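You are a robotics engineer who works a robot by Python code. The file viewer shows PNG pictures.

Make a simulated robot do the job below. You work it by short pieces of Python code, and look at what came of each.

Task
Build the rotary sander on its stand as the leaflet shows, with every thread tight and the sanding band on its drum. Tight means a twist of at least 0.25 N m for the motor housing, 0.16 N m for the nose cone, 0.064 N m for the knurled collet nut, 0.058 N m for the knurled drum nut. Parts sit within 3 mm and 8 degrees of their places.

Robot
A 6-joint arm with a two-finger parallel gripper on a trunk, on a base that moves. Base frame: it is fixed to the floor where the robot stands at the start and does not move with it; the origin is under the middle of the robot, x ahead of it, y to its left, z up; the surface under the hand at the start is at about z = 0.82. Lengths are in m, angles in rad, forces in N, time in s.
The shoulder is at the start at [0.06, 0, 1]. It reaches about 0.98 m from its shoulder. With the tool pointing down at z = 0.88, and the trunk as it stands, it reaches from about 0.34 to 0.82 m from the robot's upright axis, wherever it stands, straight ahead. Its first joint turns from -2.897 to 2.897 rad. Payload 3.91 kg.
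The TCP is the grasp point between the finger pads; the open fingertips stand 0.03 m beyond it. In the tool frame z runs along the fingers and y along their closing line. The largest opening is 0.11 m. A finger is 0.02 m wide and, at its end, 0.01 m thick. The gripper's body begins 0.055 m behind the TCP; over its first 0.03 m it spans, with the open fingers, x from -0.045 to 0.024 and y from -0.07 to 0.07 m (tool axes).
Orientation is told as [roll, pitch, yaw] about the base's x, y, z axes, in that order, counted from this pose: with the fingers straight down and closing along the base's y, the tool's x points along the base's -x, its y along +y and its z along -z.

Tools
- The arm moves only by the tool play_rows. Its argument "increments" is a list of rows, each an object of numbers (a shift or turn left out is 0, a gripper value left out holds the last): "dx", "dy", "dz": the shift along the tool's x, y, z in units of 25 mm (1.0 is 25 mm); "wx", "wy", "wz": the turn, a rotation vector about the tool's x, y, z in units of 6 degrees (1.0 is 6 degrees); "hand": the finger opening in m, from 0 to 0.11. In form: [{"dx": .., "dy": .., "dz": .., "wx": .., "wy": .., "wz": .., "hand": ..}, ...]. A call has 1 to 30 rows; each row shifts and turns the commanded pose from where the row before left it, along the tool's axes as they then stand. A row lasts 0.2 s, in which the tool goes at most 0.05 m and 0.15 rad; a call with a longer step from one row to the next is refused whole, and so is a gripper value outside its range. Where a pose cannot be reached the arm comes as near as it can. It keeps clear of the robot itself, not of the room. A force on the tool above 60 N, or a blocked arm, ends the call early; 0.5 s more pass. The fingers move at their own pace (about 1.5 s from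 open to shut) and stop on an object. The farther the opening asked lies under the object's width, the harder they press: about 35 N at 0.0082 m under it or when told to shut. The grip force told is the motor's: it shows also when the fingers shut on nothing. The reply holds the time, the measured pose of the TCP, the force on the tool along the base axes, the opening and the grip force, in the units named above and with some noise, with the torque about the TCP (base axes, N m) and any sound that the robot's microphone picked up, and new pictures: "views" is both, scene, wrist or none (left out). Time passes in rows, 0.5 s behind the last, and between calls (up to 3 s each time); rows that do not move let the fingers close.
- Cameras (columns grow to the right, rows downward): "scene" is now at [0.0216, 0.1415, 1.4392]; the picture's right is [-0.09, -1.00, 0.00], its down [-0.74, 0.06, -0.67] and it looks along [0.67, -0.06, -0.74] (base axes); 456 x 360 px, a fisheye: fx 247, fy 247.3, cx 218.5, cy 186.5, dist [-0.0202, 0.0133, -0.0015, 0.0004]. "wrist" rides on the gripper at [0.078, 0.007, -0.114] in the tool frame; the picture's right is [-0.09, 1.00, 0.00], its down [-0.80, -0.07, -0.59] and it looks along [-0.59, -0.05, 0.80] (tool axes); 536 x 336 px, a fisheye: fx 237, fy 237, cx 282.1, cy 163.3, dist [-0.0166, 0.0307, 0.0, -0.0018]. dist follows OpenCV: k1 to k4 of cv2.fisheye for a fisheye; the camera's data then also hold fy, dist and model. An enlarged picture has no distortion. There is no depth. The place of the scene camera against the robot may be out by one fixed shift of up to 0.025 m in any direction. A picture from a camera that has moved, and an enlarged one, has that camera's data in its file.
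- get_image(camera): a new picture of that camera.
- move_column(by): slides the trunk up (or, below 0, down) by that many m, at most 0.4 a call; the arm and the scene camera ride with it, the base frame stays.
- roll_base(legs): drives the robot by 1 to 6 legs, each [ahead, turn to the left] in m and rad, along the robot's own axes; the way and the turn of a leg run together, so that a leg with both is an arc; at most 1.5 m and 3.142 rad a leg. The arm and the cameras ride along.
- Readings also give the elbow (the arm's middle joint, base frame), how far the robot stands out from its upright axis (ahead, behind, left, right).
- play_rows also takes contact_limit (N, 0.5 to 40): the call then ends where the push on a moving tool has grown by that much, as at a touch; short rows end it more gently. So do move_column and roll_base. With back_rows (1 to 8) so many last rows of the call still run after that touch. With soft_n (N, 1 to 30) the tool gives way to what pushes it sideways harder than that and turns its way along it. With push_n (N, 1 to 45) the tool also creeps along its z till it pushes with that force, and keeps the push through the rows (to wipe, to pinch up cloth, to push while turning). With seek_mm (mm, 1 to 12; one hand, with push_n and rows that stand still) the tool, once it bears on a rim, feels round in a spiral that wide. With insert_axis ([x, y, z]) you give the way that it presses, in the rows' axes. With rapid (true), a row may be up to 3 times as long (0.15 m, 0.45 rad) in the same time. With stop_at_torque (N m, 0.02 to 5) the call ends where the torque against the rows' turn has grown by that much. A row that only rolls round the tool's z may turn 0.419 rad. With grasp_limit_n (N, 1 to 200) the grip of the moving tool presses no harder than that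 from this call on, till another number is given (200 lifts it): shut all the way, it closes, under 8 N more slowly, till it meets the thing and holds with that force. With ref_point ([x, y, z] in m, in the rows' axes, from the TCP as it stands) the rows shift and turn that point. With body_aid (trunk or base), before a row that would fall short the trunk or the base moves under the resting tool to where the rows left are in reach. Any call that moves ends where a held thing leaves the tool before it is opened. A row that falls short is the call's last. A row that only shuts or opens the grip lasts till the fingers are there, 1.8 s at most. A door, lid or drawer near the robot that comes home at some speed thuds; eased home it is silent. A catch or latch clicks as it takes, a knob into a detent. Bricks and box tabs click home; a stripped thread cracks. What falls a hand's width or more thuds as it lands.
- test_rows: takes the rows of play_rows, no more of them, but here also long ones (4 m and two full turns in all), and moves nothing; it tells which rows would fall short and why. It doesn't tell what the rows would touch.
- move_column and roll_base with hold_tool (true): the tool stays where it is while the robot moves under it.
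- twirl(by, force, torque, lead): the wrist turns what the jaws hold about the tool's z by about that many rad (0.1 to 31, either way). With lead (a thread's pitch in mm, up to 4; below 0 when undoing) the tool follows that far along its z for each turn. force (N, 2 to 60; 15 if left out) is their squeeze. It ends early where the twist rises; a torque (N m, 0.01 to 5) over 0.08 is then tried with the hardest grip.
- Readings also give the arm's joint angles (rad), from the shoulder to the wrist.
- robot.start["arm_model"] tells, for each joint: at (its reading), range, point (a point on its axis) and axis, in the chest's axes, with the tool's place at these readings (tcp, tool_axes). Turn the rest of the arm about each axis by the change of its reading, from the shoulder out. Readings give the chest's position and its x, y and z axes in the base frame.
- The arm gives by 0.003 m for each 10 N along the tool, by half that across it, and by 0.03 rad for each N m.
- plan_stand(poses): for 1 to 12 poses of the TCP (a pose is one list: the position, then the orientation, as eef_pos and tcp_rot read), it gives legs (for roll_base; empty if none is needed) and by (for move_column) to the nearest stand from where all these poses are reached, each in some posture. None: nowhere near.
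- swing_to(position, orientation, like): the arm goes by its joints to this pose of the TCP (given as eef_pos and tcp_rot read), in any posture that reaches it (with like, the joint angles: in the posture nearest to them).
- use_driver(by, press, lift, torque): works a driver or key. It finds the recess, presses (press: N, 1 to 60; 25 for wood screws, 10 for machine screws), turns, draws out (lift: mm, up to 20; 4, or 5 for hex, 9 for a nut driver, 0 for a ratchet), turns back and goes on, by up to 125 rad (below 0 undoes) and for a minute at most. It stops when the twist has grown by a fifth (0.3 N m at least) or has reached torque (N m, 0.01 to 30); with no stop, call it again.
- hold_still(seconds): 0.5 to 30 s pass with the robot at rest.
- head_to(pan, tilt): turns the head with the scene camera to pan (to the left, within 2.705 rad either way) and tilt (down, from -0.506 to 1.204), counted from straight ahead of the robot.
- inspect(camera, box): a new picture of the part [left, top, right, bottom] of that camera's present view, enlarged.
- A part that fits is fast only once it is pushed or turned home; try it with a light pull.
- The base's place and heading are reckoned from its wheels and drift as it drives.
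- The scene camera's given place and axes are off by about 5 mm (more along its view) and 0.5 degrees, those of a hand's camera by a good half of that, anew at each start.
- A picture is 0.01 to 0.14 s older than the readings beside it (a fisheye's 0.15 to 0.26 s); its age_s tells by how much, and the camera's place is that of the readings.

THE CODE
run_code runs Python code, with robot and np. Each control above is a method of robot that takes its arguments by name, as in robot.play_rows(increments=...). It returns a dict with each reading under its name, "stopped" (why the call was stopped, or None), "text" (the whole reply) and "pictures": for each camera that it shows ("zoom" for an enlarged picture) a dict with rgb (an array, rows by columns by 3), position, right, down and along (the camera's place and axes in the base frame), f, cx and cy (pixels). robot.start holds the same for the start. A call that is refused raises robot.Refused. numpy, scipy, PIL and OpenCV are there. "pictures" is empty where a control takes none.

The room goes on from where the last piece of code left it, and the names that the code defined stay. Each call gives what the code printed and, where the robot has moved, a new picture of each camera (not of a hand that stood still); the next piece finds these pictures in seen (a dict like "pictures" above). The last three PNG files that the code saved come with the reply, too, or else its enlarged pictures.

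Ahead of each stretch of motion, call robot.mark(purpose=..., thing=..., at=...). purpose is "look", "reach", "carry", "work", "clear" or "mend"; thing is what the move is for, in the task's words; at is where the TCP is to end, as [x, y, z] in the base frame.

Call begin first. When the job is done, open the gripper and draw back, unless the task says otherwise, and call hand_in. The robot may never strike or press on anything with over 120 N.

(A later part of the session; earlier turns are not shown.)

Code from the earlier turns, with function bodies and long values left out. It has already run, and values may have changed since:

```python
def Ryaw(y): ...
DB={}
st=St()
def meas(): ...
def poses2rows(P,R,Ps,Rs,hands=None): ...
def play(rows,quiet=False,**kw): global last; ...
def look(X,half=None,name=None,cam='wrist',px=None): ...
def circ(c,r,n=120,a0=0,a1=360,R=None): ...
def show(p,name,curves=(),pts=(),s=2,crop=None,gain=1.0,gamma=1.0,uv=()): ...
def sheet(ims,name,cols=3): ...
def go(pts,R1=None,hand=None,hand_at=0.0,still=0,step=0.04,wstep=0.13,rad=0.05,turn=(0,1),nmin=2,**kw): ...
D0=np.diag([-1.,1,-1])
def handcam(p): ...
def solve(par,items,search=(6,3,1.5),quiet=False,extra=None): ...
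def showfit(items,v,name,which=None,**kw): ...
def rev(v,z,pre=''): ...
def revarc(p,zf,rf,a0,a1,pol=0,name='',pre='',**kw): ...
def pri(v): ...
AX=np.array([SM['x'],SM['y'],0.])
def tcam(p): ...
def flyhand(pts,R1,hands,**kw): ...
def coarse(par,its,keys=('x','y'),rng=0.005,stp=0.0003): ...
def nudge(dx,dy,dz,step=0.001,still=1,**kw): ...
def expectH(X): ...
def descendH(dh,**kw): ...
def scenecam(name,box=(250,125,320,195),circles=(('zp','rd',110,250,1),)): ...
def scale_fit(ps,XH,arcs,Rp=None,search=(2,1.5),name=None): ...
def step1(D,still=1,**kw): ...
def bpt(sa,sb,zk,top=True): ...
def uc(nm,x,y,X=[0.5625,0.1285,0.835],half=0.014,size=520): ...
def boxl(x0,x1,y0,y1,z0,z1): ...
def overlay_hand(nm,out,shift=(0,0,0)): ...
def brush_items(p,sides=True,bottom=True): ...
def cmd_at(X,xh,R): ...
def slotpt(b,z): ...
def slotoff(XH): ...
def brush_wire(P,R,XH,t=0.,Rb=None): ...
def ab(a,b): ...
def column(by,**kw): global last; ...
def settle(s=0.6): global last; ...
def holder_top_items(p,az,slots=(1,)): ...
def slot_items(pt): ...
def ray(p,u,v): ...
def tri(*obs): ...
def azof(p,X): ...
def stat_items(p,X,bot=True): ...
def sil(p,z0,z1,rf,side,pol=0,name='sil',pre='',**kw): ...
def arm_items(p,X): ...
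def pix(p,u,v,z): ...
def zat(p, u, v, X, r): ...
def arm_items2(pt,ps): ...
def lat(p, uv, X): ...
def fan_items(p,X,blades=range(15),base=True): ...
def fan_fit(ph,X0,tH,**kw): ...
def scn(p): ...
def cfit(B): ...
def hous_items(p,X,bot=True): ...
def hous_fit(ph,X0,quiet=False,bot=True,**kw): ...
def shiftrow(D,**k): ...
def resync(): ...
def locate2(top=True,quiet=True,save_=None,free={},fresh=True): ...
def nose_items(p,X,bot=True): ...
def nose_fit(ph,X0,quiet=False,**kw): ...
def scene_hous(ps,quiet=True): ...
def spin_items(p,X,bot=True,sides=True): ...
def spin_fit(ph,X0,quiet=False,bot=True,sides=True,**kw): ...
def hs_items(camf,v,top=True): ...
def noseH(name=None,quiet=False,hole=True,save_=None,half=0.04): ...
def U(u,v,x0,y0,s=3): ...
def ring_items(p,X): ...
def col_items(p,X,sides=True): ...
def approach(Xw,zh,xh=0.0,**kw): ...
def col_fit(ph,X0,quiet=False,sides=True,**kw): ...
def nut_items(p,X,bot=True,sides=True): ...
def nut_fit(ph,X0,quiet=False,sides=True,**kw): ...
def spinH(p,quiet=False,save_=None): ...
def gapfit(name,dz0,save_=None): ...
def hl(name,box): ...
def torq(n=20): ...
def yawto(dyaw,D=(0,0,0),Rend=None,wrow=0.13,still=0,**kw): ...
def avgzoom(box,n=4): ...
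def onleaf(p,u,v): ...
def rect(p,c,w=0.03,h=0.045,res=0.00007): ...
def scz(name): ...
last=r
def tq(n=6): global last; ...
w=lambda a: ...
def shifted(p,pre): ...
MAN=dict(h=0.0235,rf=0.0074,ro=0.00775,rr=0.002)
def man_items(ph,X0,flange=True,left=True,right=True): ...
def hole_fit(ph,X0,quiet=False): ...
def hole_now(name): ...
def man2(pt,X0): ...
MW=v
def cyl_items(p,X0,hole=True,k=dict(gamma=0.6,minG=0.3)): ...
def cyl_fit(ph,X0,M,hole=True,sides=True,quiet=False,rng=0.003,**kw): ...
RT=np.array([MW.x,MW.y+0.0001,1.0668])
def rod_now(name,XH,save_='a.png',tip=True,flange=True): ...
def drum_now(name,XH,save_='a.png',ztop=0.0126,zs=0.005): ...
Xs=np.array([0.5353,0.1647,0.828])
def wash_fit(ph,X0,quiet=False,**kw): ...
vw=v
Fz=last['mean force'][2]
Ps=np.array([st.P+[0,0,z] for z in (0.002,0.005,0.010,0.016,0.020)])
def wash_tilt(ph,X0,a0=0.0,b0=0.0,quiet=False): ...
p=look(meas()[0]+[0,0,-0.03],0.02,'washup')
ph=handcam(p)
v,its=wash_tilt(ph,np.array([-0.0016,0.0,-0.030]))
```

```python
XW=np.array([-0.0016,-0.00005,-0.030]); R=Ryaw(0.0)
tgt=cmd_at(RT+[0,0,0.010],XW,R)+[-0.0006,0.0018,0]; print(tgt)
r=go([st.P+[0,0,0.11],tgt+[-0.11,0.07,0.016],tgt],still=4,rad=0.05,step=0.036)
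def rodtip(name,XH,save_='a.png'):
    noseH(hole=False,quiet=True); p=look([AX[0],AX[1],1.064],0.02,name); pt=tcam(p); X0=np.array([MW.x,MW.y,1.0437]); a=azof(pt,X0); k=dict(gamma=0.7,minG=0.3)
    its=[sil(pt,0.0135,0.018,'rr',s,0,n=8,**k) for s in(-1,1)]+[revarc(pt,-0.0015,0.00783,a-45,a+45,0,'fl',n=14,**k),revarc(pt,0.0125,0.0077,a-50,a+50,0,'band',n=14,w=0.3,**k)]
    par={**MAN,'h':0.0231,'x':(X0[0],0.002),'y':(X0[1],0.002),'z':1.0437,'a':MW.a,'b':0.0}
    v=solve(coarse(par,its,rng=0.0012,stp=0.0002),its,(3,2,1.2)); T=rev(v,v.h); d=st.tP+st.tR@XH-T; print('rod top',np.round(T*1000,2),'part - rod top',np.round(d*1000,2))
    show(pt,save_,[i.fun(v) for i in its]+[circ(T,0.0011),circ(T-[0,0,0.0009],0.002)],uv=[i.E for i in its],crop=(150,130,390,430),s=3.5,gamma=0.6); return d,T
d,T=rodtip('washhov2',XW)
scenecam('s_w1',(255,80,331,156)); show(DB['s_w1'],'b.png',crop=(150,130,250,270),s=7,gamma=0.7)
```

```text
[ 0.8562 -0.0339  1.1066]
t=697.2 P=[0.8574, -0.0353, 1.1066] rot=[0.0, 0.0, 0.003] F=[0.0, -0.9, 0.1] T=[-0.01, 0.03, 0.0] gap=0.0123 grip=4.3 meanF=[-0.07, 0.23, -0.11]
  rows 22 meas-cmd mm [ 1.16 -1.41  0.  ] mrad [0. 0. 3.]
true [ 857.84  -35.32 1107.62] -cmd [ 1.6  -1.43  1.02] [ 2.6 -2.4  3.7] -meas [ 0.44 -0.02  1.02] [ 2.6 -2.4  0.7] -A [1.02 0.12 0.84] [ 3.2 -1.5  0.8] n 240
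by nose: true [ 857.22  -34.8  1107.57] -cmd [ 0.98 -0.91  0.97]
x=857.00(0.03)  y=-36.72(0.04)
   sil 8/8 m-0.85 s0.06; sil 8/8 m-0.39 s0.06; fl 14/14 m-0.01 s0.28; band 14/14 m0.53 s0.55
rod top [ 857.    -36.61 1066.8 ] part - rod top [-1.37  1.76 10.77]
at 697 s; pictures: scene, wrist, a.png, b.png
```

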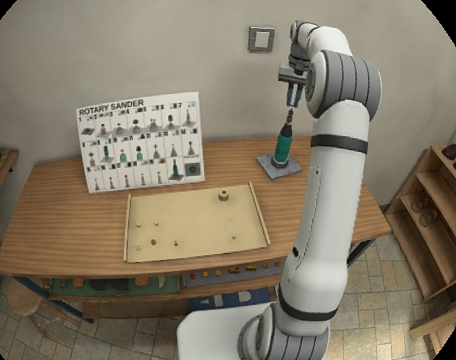

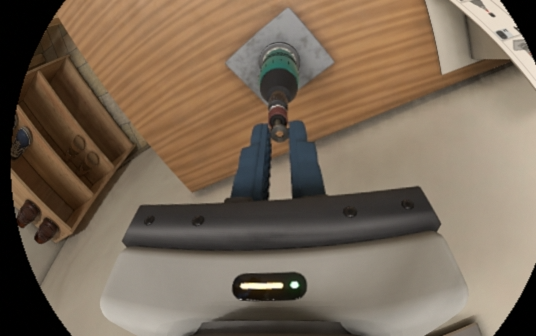

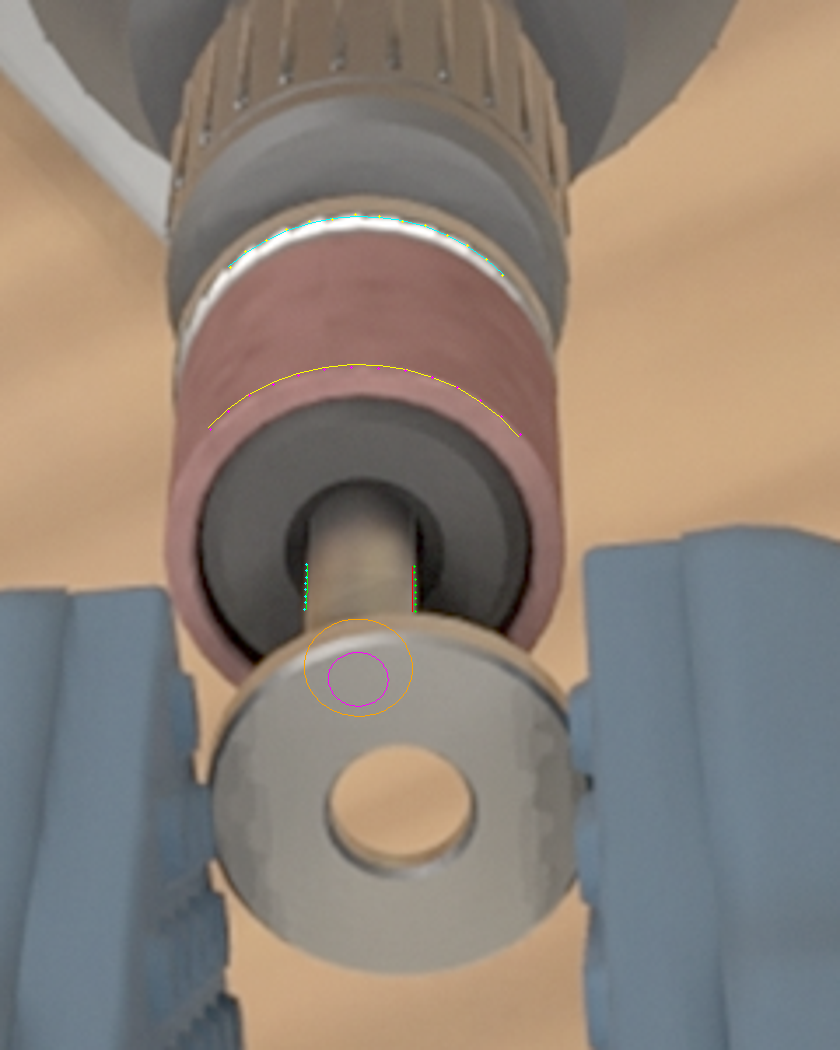

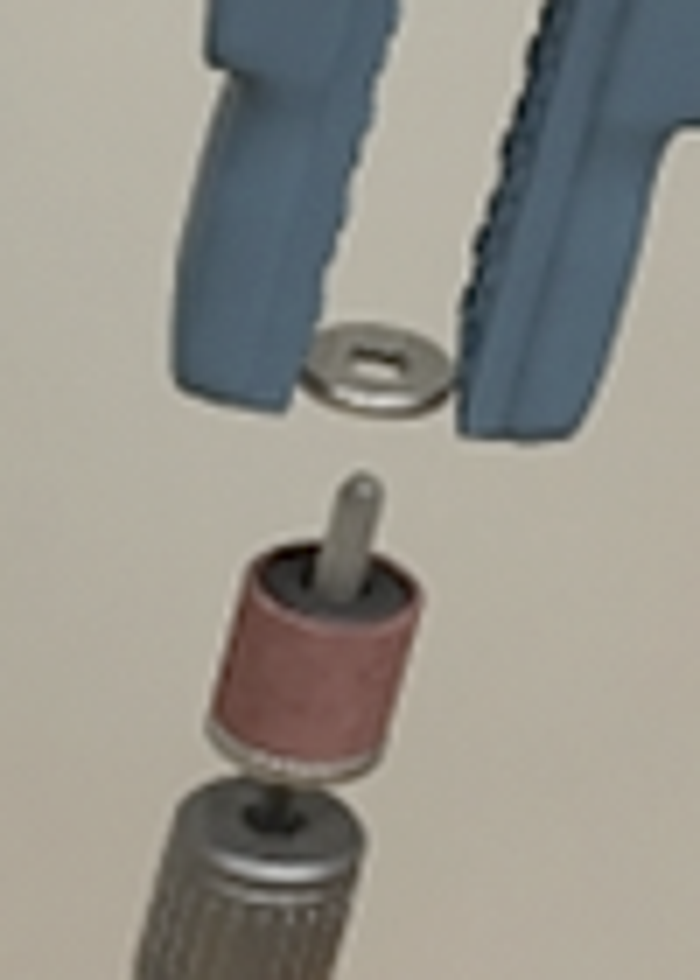

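```python
ph=handcam(DB['drumhov2']); X0=np.array([-0.0021,0.003,-0.0685]); a=azof(ph,X0); k=dict(gamma=0.7,minG=0.3)
its=man2(ph,X0)+[revarc(ph,'zb',0.00783,a-40,a+40,0,'fl',n=14,**k)]
par={**MAN,'ro':0.00783,'h':0.0231,'x':(X0[0],0.002),'y':(X0[1],0.002),'z':X0[2],'a':(0,0.01),'b':(0,0.01),'zb':(-0.0019,0.0005)}
v=solve(coarse(par,its,rng=0.0015,stp=0.0002),its,(2,1.5,1.2)); ZB=v.zb; im1=showfit(its,v,None,crop=(150,130,390,430),s=2.5,gamma=0.6)
def rodtip(name,XH,save_='a.png',new=True,zs=0.018):
    if new: noseH(hole=False,quiet=True); look([AX[0],AX[1],1.064],0.02,name)
    pt=tcam(DB[name]); X0=np.array([0.8563,MW.y,1.0437]); a=azof(pt,X0); k=dict(gamma=0.7,minG=0.3)
    i0=[revarc(pt,0.0127,0.00648,a-75,a+75,1,'bandin',n=24,**k)]
    par={**MAN,'h':0.0231,'x':(X0[0],0.002),'y':(X0[1],0.002),'z':1.0437,'a':MW.a,'b':0.0}
    v0=solve(coarse(par,i0,rng=0.0012,stp=0.0002),i0,(2,1.2)); par['x']=(v0.x,0.002); par['y']=(v0.y,0.002)
    its=[revarc(pt,ZB,0.00783,a-45,a+45,0,'fl',n=18,**k)]+([sil(pt,0.0135,zs,'rr',s,0,n=8,**k) for s in(-1,1)] if zs else [])
    v=solve(par,its,(2.5,1.5,1.2)); T=rev(v,v.h); d=st.tP+st.tR@XH-T; print('rod top',np.round(T*1000,2),'part - rod top',np.round(d*1000,2))
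    im=show(pt,save_,[i.fun(v) for i in its]+[i0[0].fun(v0),circ(T,0.0011),circ(T-[0,0,0.0009],0.002)],uv=[i.E for i in its],crop=(150,130,390,430),s=2.5,gamma=0.6); return d,T,im
d,T,im2=rodtip('washhov2',XW,None,new=False)
ph=handcam(DB['washhov2']); v,its=wash_tilt(ph,XW); im3=showfit(its,v,None,crop=(150,200,390,500),s=2.5)
sheet([im1,im2,im3],'a.png',3)
```

```text
x=-2.65(0.02)  y=3.18(0.01)  a=-0.34(1.40)  b=-1.06(2.16)  zb=-1.77(0.08)
   foot 10/10 m0.23 s0.21; sil 18/20 m-0.05 s0.20; sil 20/20 m-0.12 s0.13; tip 9/10 m0.06 s0.54; far 14/14 m-0.01 s0.25; far 14/14 m0.00 s0.16; fl 14/14 m-0.02 s0.11
x=856.88(0.02)  y=-36.60(0.04)
   bandin 24/24 m-0.07 s0.32
x=857.09(0.02)  y=-36.75(0.03)
   fl 18/18 m0.01 s0.23; sil 6/8 m-0.96 s0.05; sil 8/8 m-0.32 s0.06
rod top [ 857.09  -36.63 1066.8 ] part - rod top [-1.47  1.78 10.77]
rb=2.57(0.04)  x=-1.33(0.02)  y=-0.15(0.03)  a=-12.66(13.39)  b=19.54(5.99)
   far 18/18 m-0.05 s0.33; bot 18/18 m-0.01 s0.34; hb 3/12 m0.37 s0.59; ht 9/12 m-0.19 s0.60
at 697 s; pictures: a.png
```

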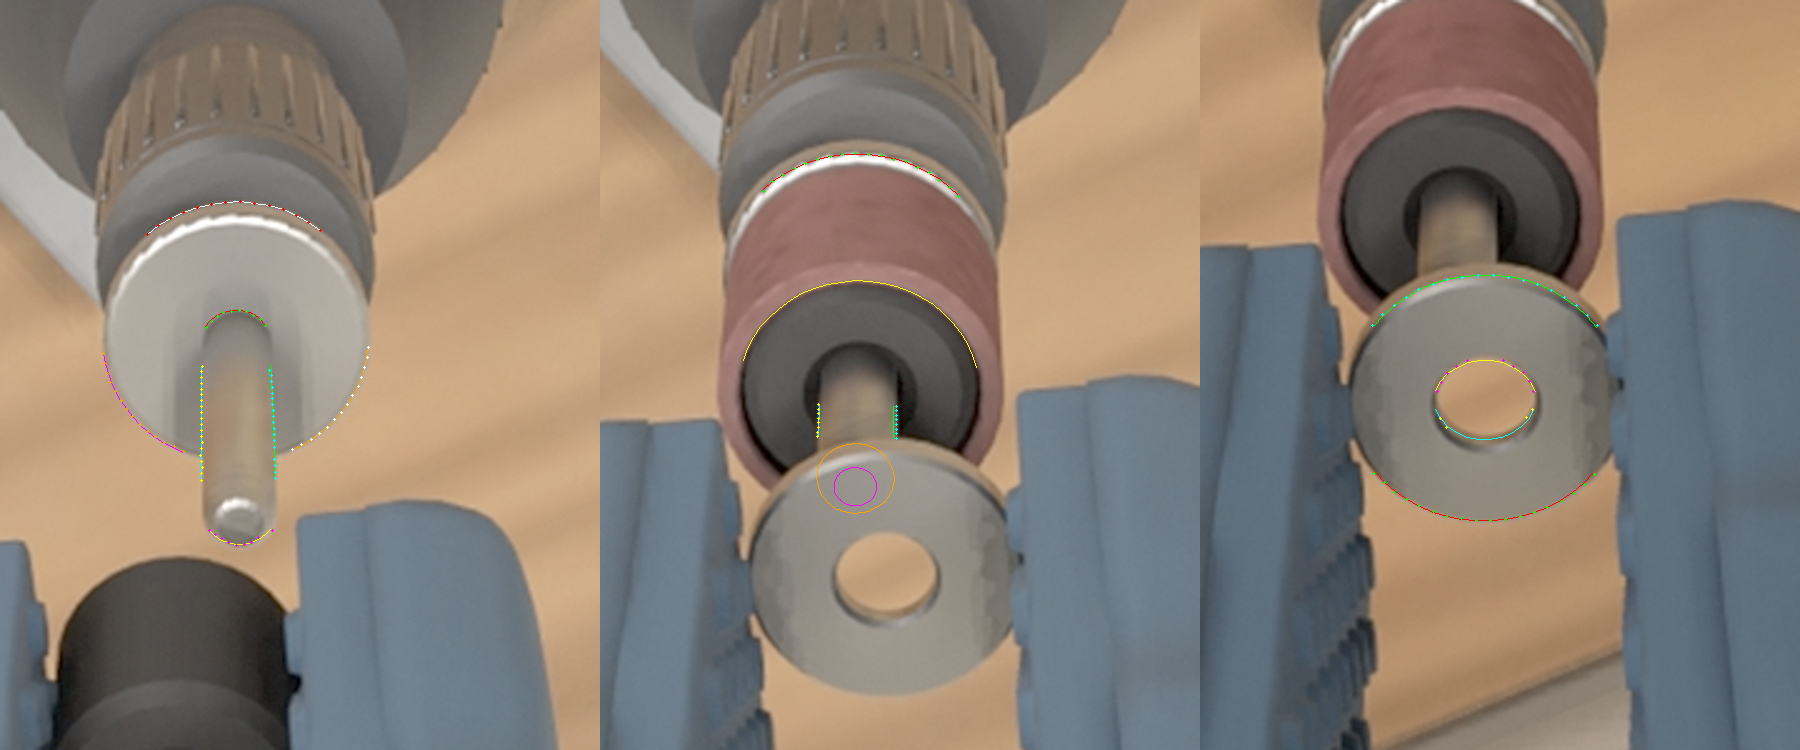

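```python
r=nudge(0.0004,-0.0013,-0.0075,step=0.003,still=3)
def rodtip(name,XH,save_='a.png',new=True,zs=0.016):
    if new: noseH(hole=False,quiet=True); look([AX[0],AX[1],1.064],0.02,name)
    pt=tcam(DB[name]); X0=np.array([0.8563,-0.0366,1.0437]); a=azof(pt,X0); k=dict(gamma=0.7,minG=0.3)
    par={**MAN,'h':0.0231,'x':(X0[0],0.002),'y':(X0[1],0.002),'z':1.0437,'a':MW.a,'b':0.0}
    its=[revarc(pt,ZB,0.00783,a-50,a+50,-1,'fl',n=20,ch=[1,0,-1],gamma=0.7,minG=0.2)]
    v=solve(par,its,(4,2,1.2)); T=rev(v,v.h); d=st.tP+st.tR@XH-T; print('rod top',np.round(T*1000,2),'part - rod top',np.round(d*1000,2))
    im=show(pt,save_,[i.fun(v) for i in its]+[circ(T,0.0011),circ(T-[0,0,0.0009],0.002)],uv=[i.E for i in its],crop=(150,130,390,430),s=3.5,gamma=0.6); return d,T,im
d,T,im=rodtip('washhov3',XW)
scenecam('s_w2',(255,80,331,156)); show(DB['s_w2'],'b.png',crop=(150,130,250,270),s=7,gamma=0.7)
```

```text
t=698.7 P=[0.857, -0.0373, 1.0972] rot=[0.0, 0.0, 0.003] F=[-0.5, 0.1, -0.5] T=[0.0, 0.01, -0.01] gap=0.0123 grip=4.2 meanF=[0.4, 0.61, -0.22]
  rows 7 meas-cmd mm [ 0.36 -2.11 -1.9 ] mrad [0. 0. 3.]
true [ 858.57  -37.27 1097.73] -cmd [ 1.93 -2.08 -1.37] [ 2.9 -1.4  3.8] -meas [1.57 0.03 0.53] [ 2.9 -1.4  0.8] -A [ 1.08 -0.67  0.51] [3.3 0.2 1.9] n 238
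by nose: true [ 857.7   -36.71 1097.69] -cmd [ 1.06 -1.52 -1.41]
x=856.36(0.02)  y=-36.69(0.04)
   fl 20/20 m-0.02 s0.22
rod top [ 856.36  -36.57 1066.8 ] part - rod top [-0.26 -0.19  0.89]
at 699 s; pictures: scene, wrist, a.png, b.png
```

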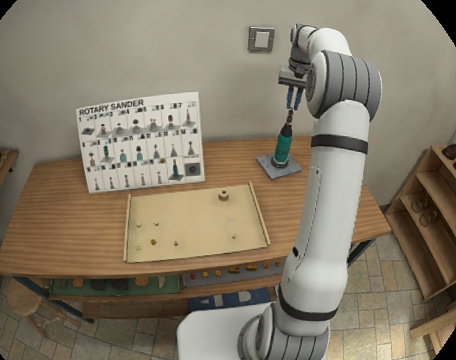

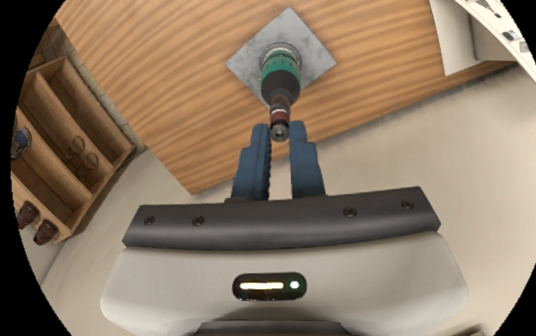

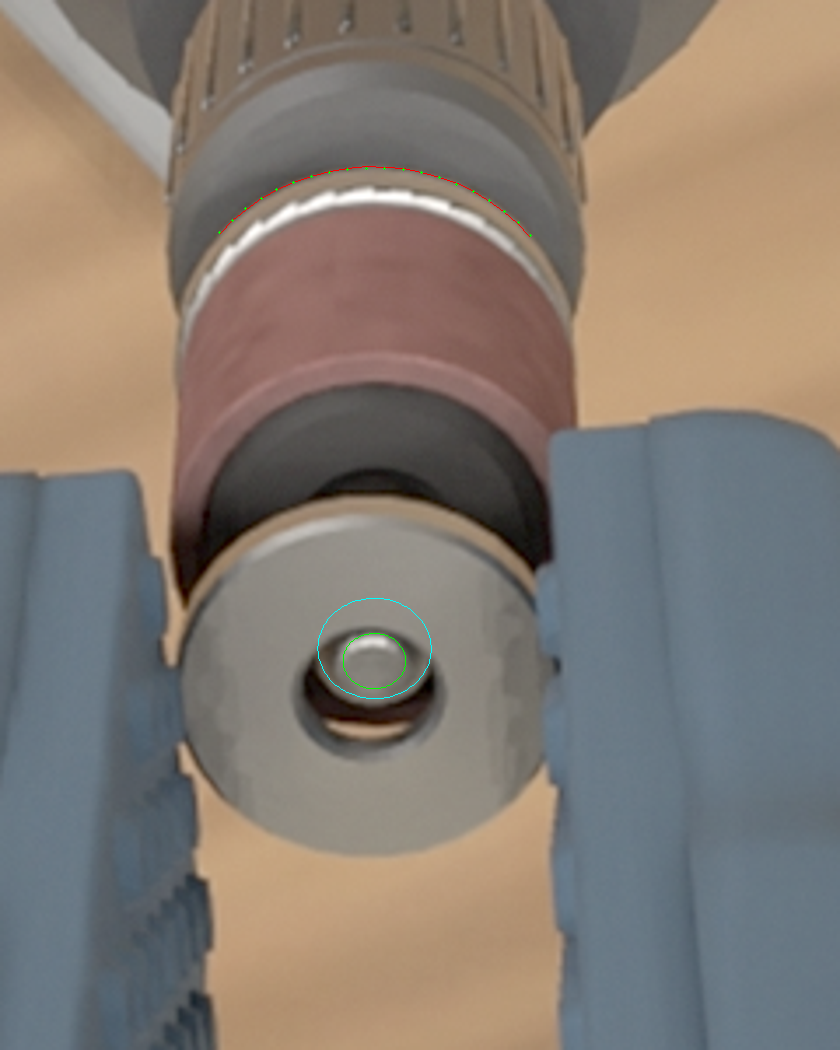

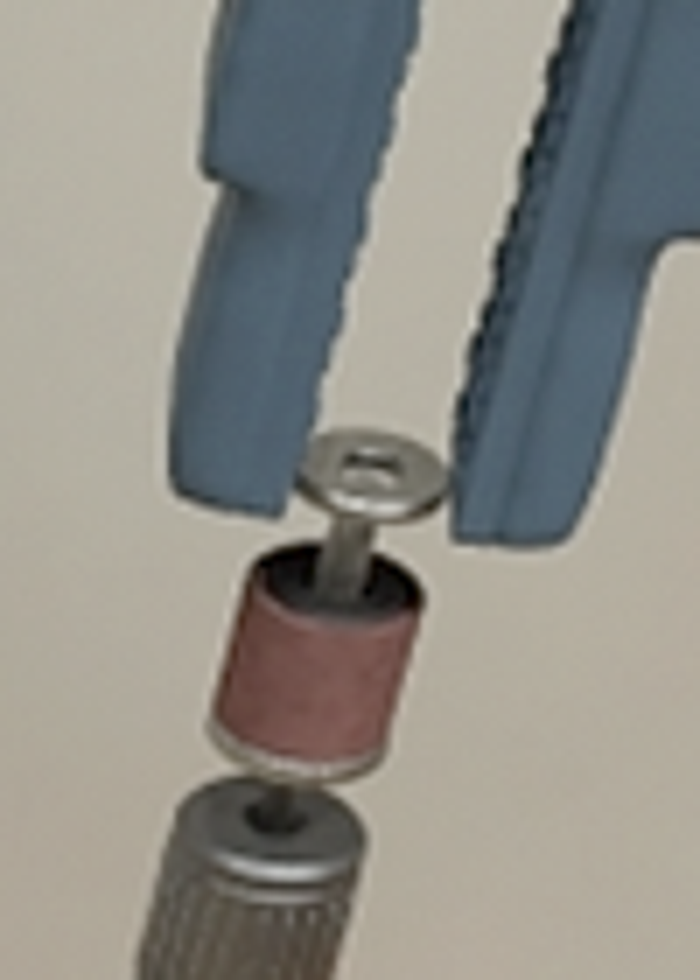

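```python
z0=meas()[0][2]
r=go([st.P+[0.0001,0.0001,-0.0103]],step=0.0012,still=3,contact_limit=2.5)
print('sank',(z0-meas()[0][2])*1000)
scenecam('s_w3',(255,80,331,156)); show(DB['s_w3'],'b.png',crop=(150,130,250,270),s=7,gamma=0.7)
p=look([AX[0],AX[1],1.06],0.02,'washin'); show(p,'a.png',gamma=0.6,crop=(150,130,390,430),s=3.5)
```

```text
t=701.9 P=[0.8577, -0.0391, 1.0879] rot=[0.0, 0.0, 0.003] F=[-0.4, 0.0, 0.0] T=[0.02, 0.0, -0.02] gap=0.0123 grip=3.9 meanF=[-0.04, 0.17, 0.11]
  rows 15 meas-cmd mm [ 0.96 -4.01 -0.9 ] mrad [0. 0. 3.]
sank 9.299999999999864
at 702 s; pictures: scene, wrist, b.png, a.png
```

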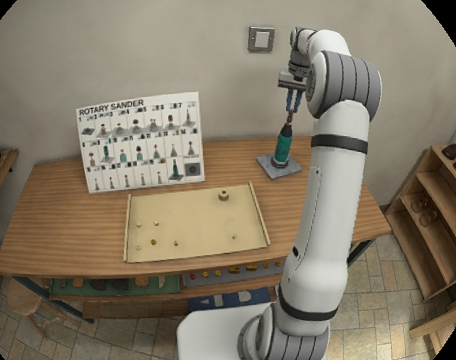

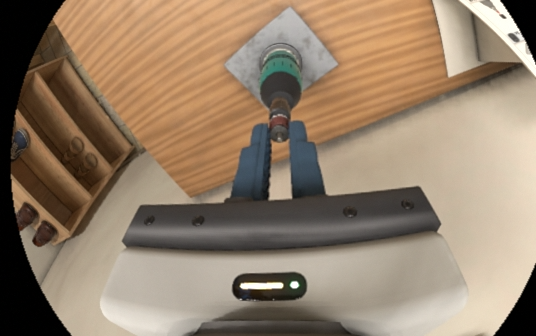

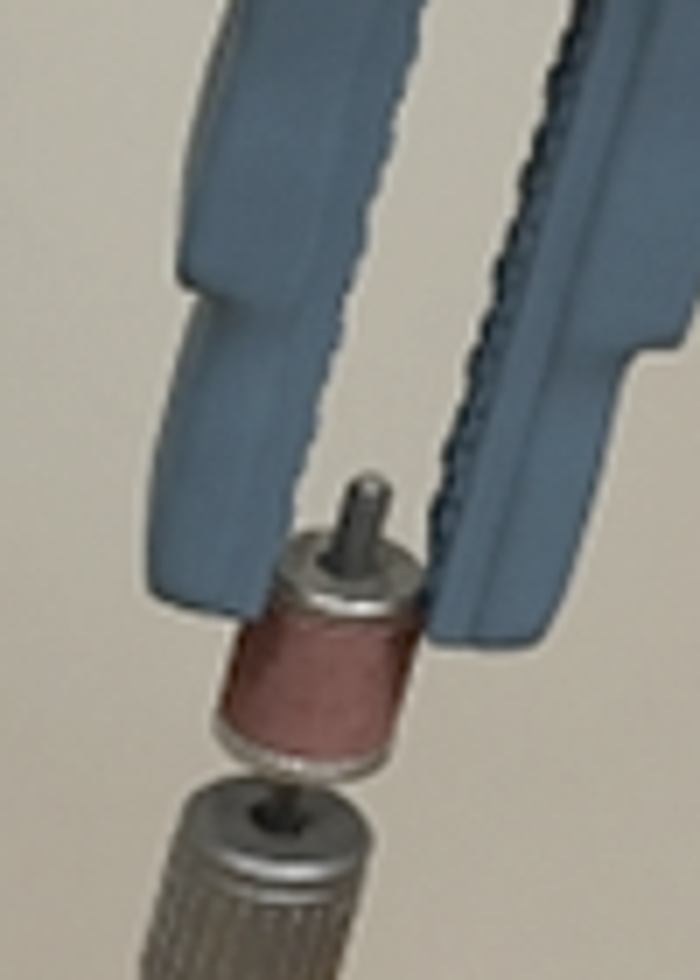

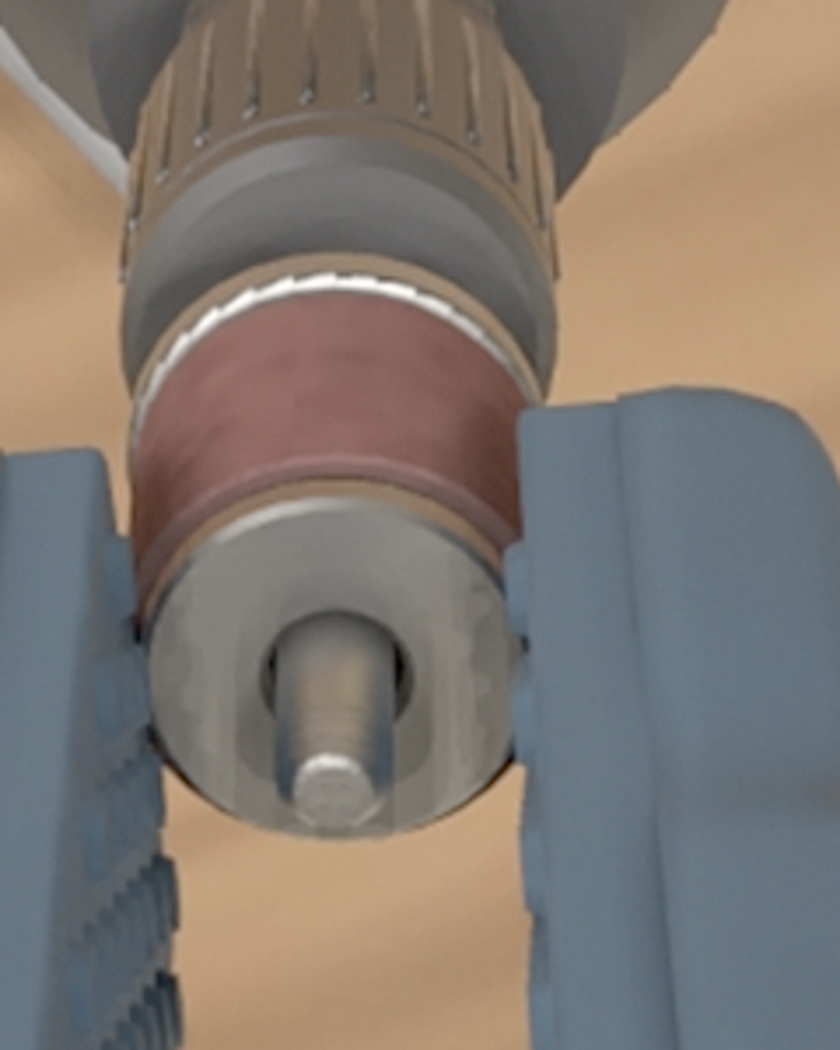

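```python
robot.mark(purpose="clear",thing="washer",at=[0.857,-0.038,1.125])
r=play([shiftrow([0,0,-0.0008]),{'hand':0.024},shiftrow([0,0,0.005]),shiftrow([0,0,0.008]),shiftrow([0,0,0.004]),{'dx':0.0},{'dx':0.0}]); st.P=st.P+[0,0,0.0162]
p=look([AX[0],AX[1],1.06],0.02,'washrel'); im1=show(p,None,gamma=0.6,crop=(150,130,390,430),s=3)
scenecam('s_w4',(255,80,331,156)); im2=show(DB['s_w4'],None,crop=(150,130,250,270),s=6.4,gamma=0.7); sheet([im1,im2],'b.png',2)
DNT=dict(h=0.0092,ro=0.00705,ri=0.0027,c=0.0005)
Xn=np.array([0.438,0.287,0.828]); R=Ryaw(0.0)
hov=cmd_at(Xn,(0,0,-0.042),R)+[-0.001,0.003,0]; print(hov)
robot.mark(purpose="reach",thing="knurled drum nut",at=[float(Xn[0]),float(Xn[1]),0.86])
r=flyhand([st.P+[0,0,0.018],st.P+[-0.10,0.06,0.018],hov+[0.03,-0.025,0.10],hov+[0,0,0.045],hov],R,[(0.25,0.032)],still=4,rad=0.03,step=0.045)
p=look(Xn+[0,0,0.005],0.02,'dnuthov'); ph=handcam(p); X0=expectH(Xn); print(X0*1000)
v,its=cyl_fit(ph,X0,DNT,h=(0.0092,0.001),ro=(0.00705,0.0003),ri=(0.0027,0.0003),rng=0.004); showfit(its,v,'a.png',gamma=0.8,crop=(130,150,410,420),s=3.5); vn=v
```

```text
t=703.6 P=[0.8572, -0.0383, 1.1038] rot=[0.0, 0.0, 0.003] F=[0.1, 0.4, 0.0] T=[0.01, 0.03, 0.01] gap=0.0242 grip=0.1 meanF=[-0.13, -0.02, -0.26]
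[0.436  0.2907 0.8698]
t=708.1 P=[0.4392, 0.2869, 0.8661] rot=[0.0, -0.004, 0.002] F=[-0.4, 0.3, 0.2] T=[-0.01, -0.05, -0.02] gap=0.0325 grip=0.0 meanF=[-0.04, 0.01, -0.25]
  rows 22 meas-cmd [ 3.2 -3.8 -3.7]
[ -1.3522   0.1024 -38.0949]
h=9.39(0.12)  ro=7.16(0.04)  ri=2.75(0.02)  x=-1.83(0.05)  y=-0.78(0.02)
   bot 14/16 m0.06 s0.30; far 14/16 m0.56 s0.27; sil 5/8 m-0.54 s0.63; sil 5/8 m-0.95 s0.23; hole 23/24 m0.06 s0.25
at 708 s; pictures: scene, wrist, b.png, a.png
```

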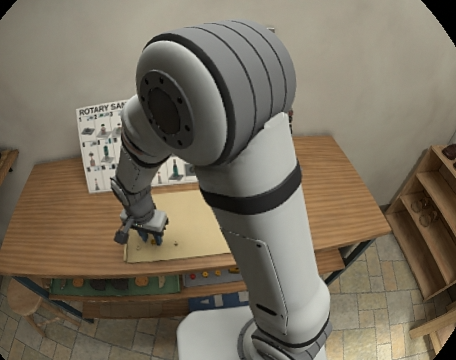

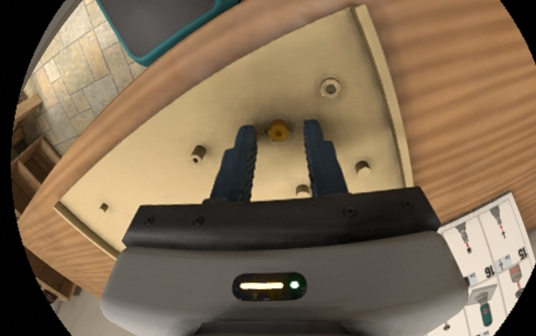

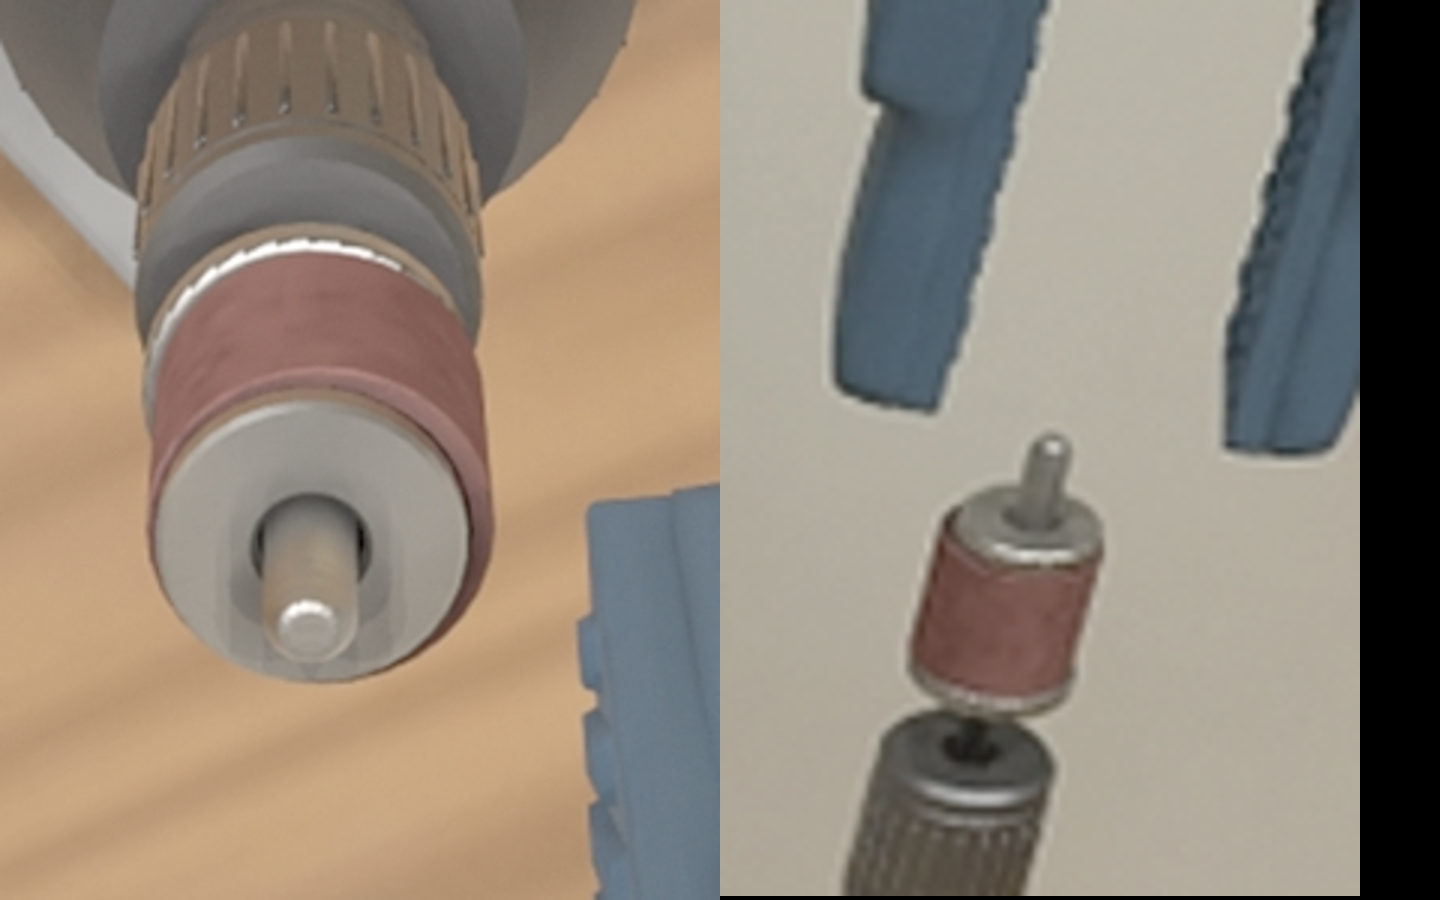

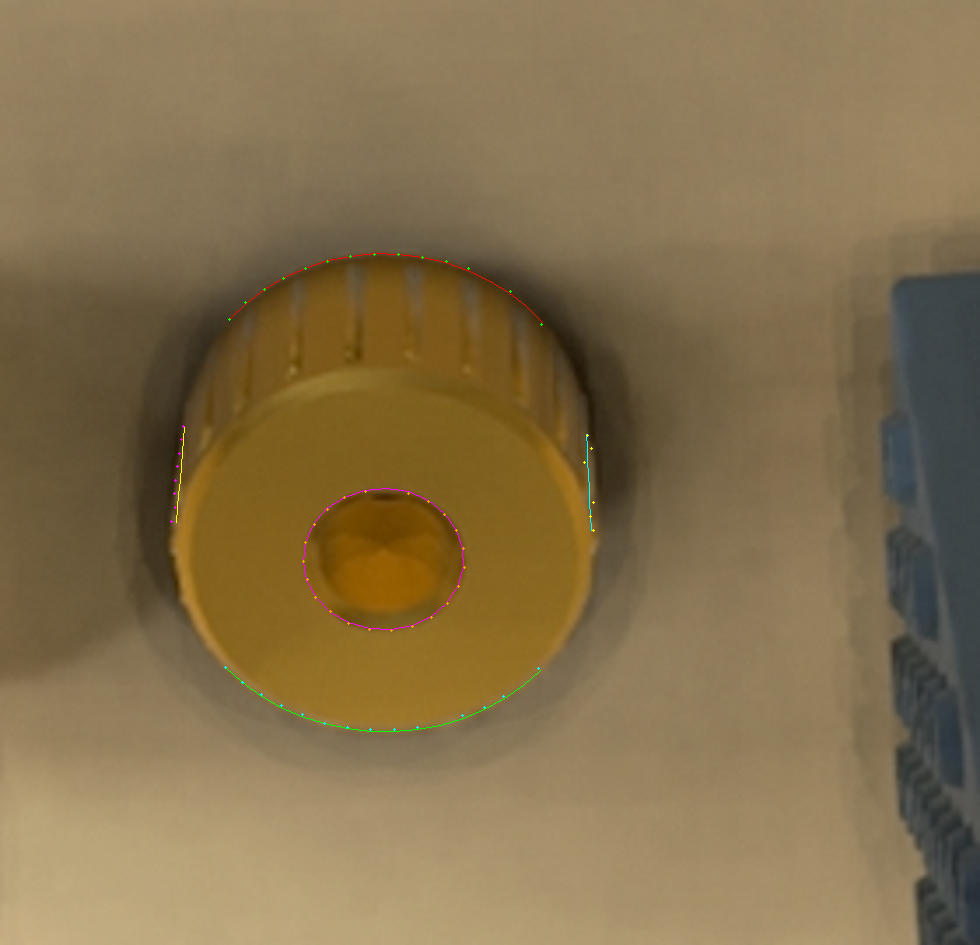

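```python
Pm,Rm=meas(); Xw=Pm+(Rm@D0)@np.array([vn.x,vn.y,vn.z]); print(Xw)
r=descendH([-0.0011,-0.0012,-0.006],step=0.003,still=3)
p=look(Xn+[0,0,0.005],0.02,'dnutlow'); ph=handcam(p); X0=expectH(Xw); print(X0*1000)
DNT=dict(h=0.0092,ro=0.0071,ri=0.00274,c=0.0005)
v,its=cyl_fit(ph,X0,DNT,h=(0.0092,0.001),sides=False); showfit(its,v,'a.png',gamma=0.8,crop=(130,150,410,420),s=3.5); vn=v
if abs(v.y)<0.0016 and abs(v.x)<0.0011 and -0.0335<v.z:
    r=play([{'hand':0.0},{'dx':0.0},{'dx':0.0},{'dx':0.0}],grasp_limit_n=14)
    p=look(Xn+[0,0,0.005],0.02,'dnuthold'); ph=handcam(p); X0=expectH(Xw); X0[1]=0
    v,its=cyl_fit(ph,X0,DNT,sides=False,h=(0.0092,0.001)); showfit(its,v,'b.png',gamma=0.7,crop=(130,150,410,420),s=3.5); XN=np.array([v.x,v.y,v.z]); print(XN*1000)
```

```text
[0.4375 0.2861 0.828 ]
t=709.6 P=[0.4375, 0.2868, 0.8611] rot=[0.0, -0.004, 0.002] F=[0.5, 0.4, 0.1] T=[0.01, -0.01, -0.02] gap=0.0325 grip=0.1 meanF=[0.28, 0.3, 0.34]
  rows 7 meas-cmd mm [ 2.6 -2.7 -2.7] mrad [ 0. -4.  2.]
[ -0.109   -0.6861 -33.1017]
h=9.70(0.05)  x=-0.64(0.02)  y=-0.75(0.02)
   bot 16/16 m-0.02 s0.33; far 14/16 m0.35 s0.41; hole 24/24 m-0.18 s0.18
t=711.8 P=[0.4378, 0.2871, 0.8607] rot=[0.0, -0.004, 0.002] F=[-0.6, -0.4, -0.2] T=[0.02, 0.0, 0.01] gap=0.0135 grip=12.6 meanF=[0.11, 0.11, -0.1]
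h=9.65(0.06)  x=-0.74(0.03)  y=-0.04(0.02)
   bot 16/16 m0.05 s0.45; far 12/16 m0.17 s0.63; hole 24/24 m-0.14 s0.22
[ -0.7396  -0.045  -32.7005]
at 712 s; pictures: scene, wrist, a.png, b.png
```

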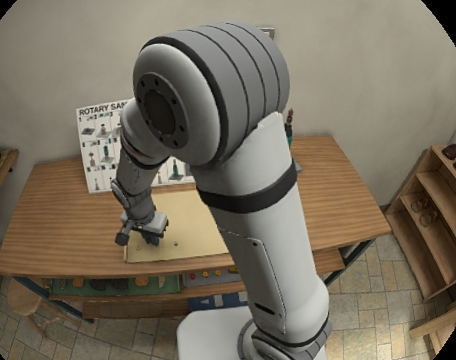

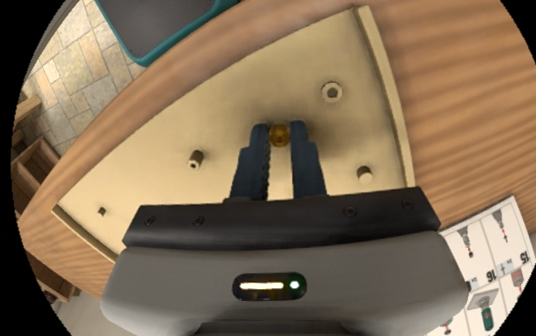

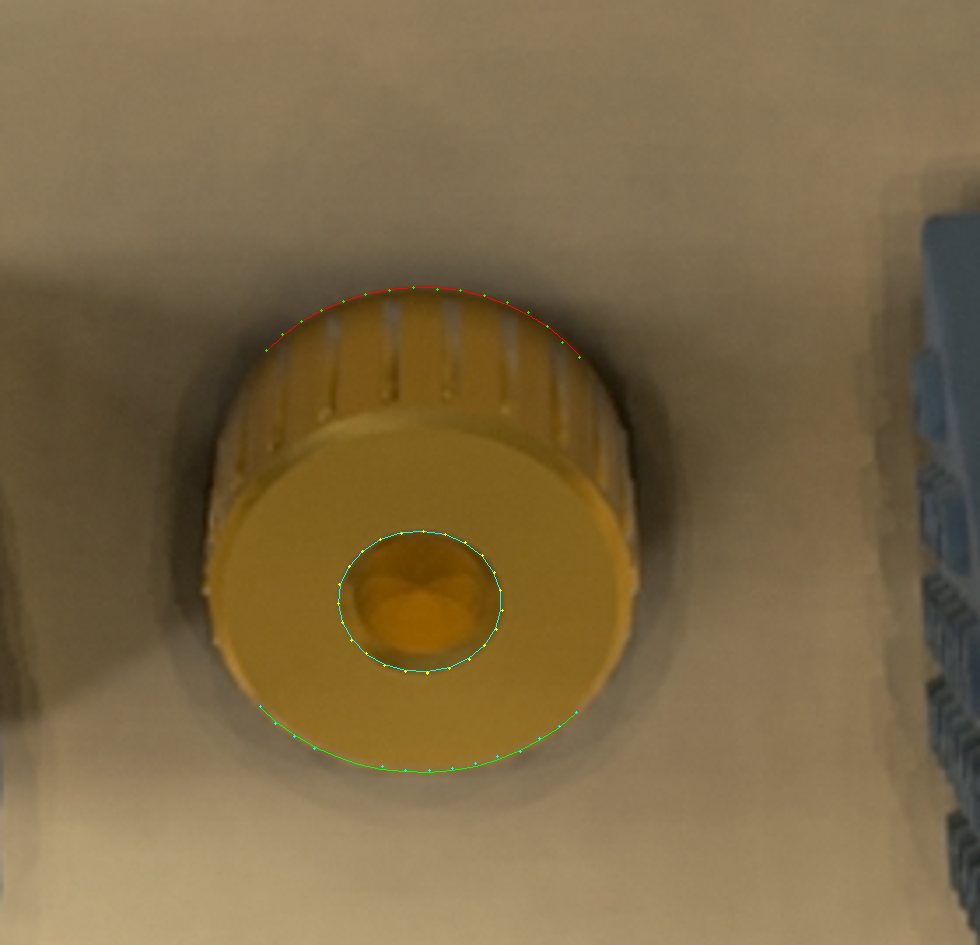

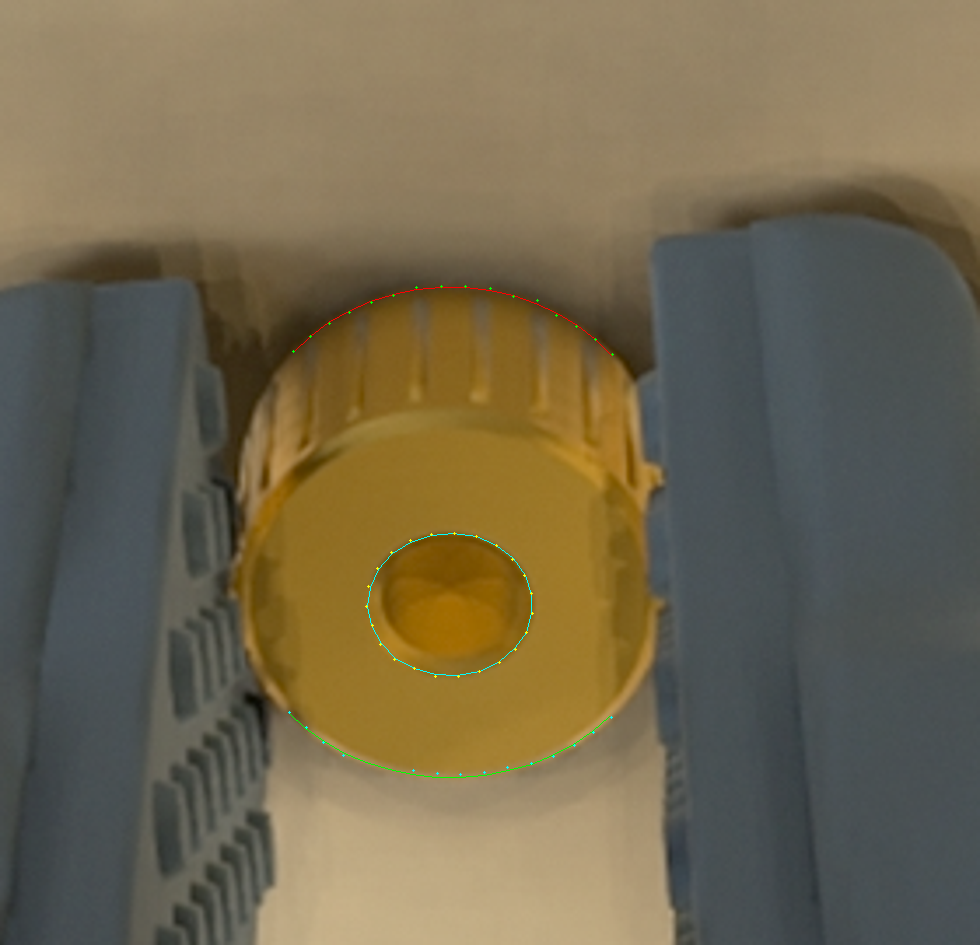

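```python
R=Ryaw(0.0)
tgt=cmd_at(np.array([0.8564,-0.0372,1.0668+0.011]),XN,R)+[-0.0005,0.0010,0]; print(tgt)
robot.mark(purpose="carry",thing="knurled drum nut",at=[0.857,-0.037,1.094])
r=go([st.P+[0,0,0.12],tgt+[-0.11,0.08,0.016],tgt],still=4,rad=0.05,step=0.045)
d,T,im=rodtip('dnuthov2',XN)
ph=handcam(DB['dnuthov2']); v,its=cyl_fit(ph,XN,DNT,sides=False,h=(0.0092,0.001),ro=(0.0071,0.0003),rng=0.001)
scenecam('s_n11',(255,80,331,156)); show(DB['s_n11'],'b.png',crop=(150,130,250,270),s=7,gamma=0.7)
```

```text
[ 0.8556 -0.0355  1.1103]
t=716.3 P=[0.8565, -0.0374, 1.1091] rot=[0.0, -0.004, 0.002] F=[0.2, 0.3, -0.7] T=[0.0, -0.04, -0.01] gap=0.0135 grip=13.1 meanF=[-0.18, -0.11, 0.16]
  rows 22 meas-cmd mm [ 0.86 -1.94 -1.2 ] mrad [ 0. -4.  2.]
true [ 857.49  -37.41 1108.63] -cmd [ 1.85 -1.95 -1.67] [ 0.3 -4.   3.6] -meas [ 0.99 -0.01 -0.47] [0.3 0.  1.6] -A [ 1.4  -0.24  0.28] [3.8 0.2 2. ] n 240
by nose: true [ 856.4   -37.13 1108.6 ] -cmd [ 0.76 -1.68 -1.7 ]
x=856.10(0.02)  y=-36.75(0.04)
   fl 20/20 m-0.03 s0.19
rod top [ 856.1   -36.64 1066.8 ] part - rod top [-0.31 -0.54  9.09]
h=10.10(0.11)  ro=6.92(0.04)  x=-0.91(0.05)  y=-0.03(0.02)
   bot 16/16 m-0.06 s0.38; far 14/16 m0.04 s0.44; hole 23/24 m-0.04 s0.11
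at 716 s; pictures: scene, wrist, a.png, b.png
```

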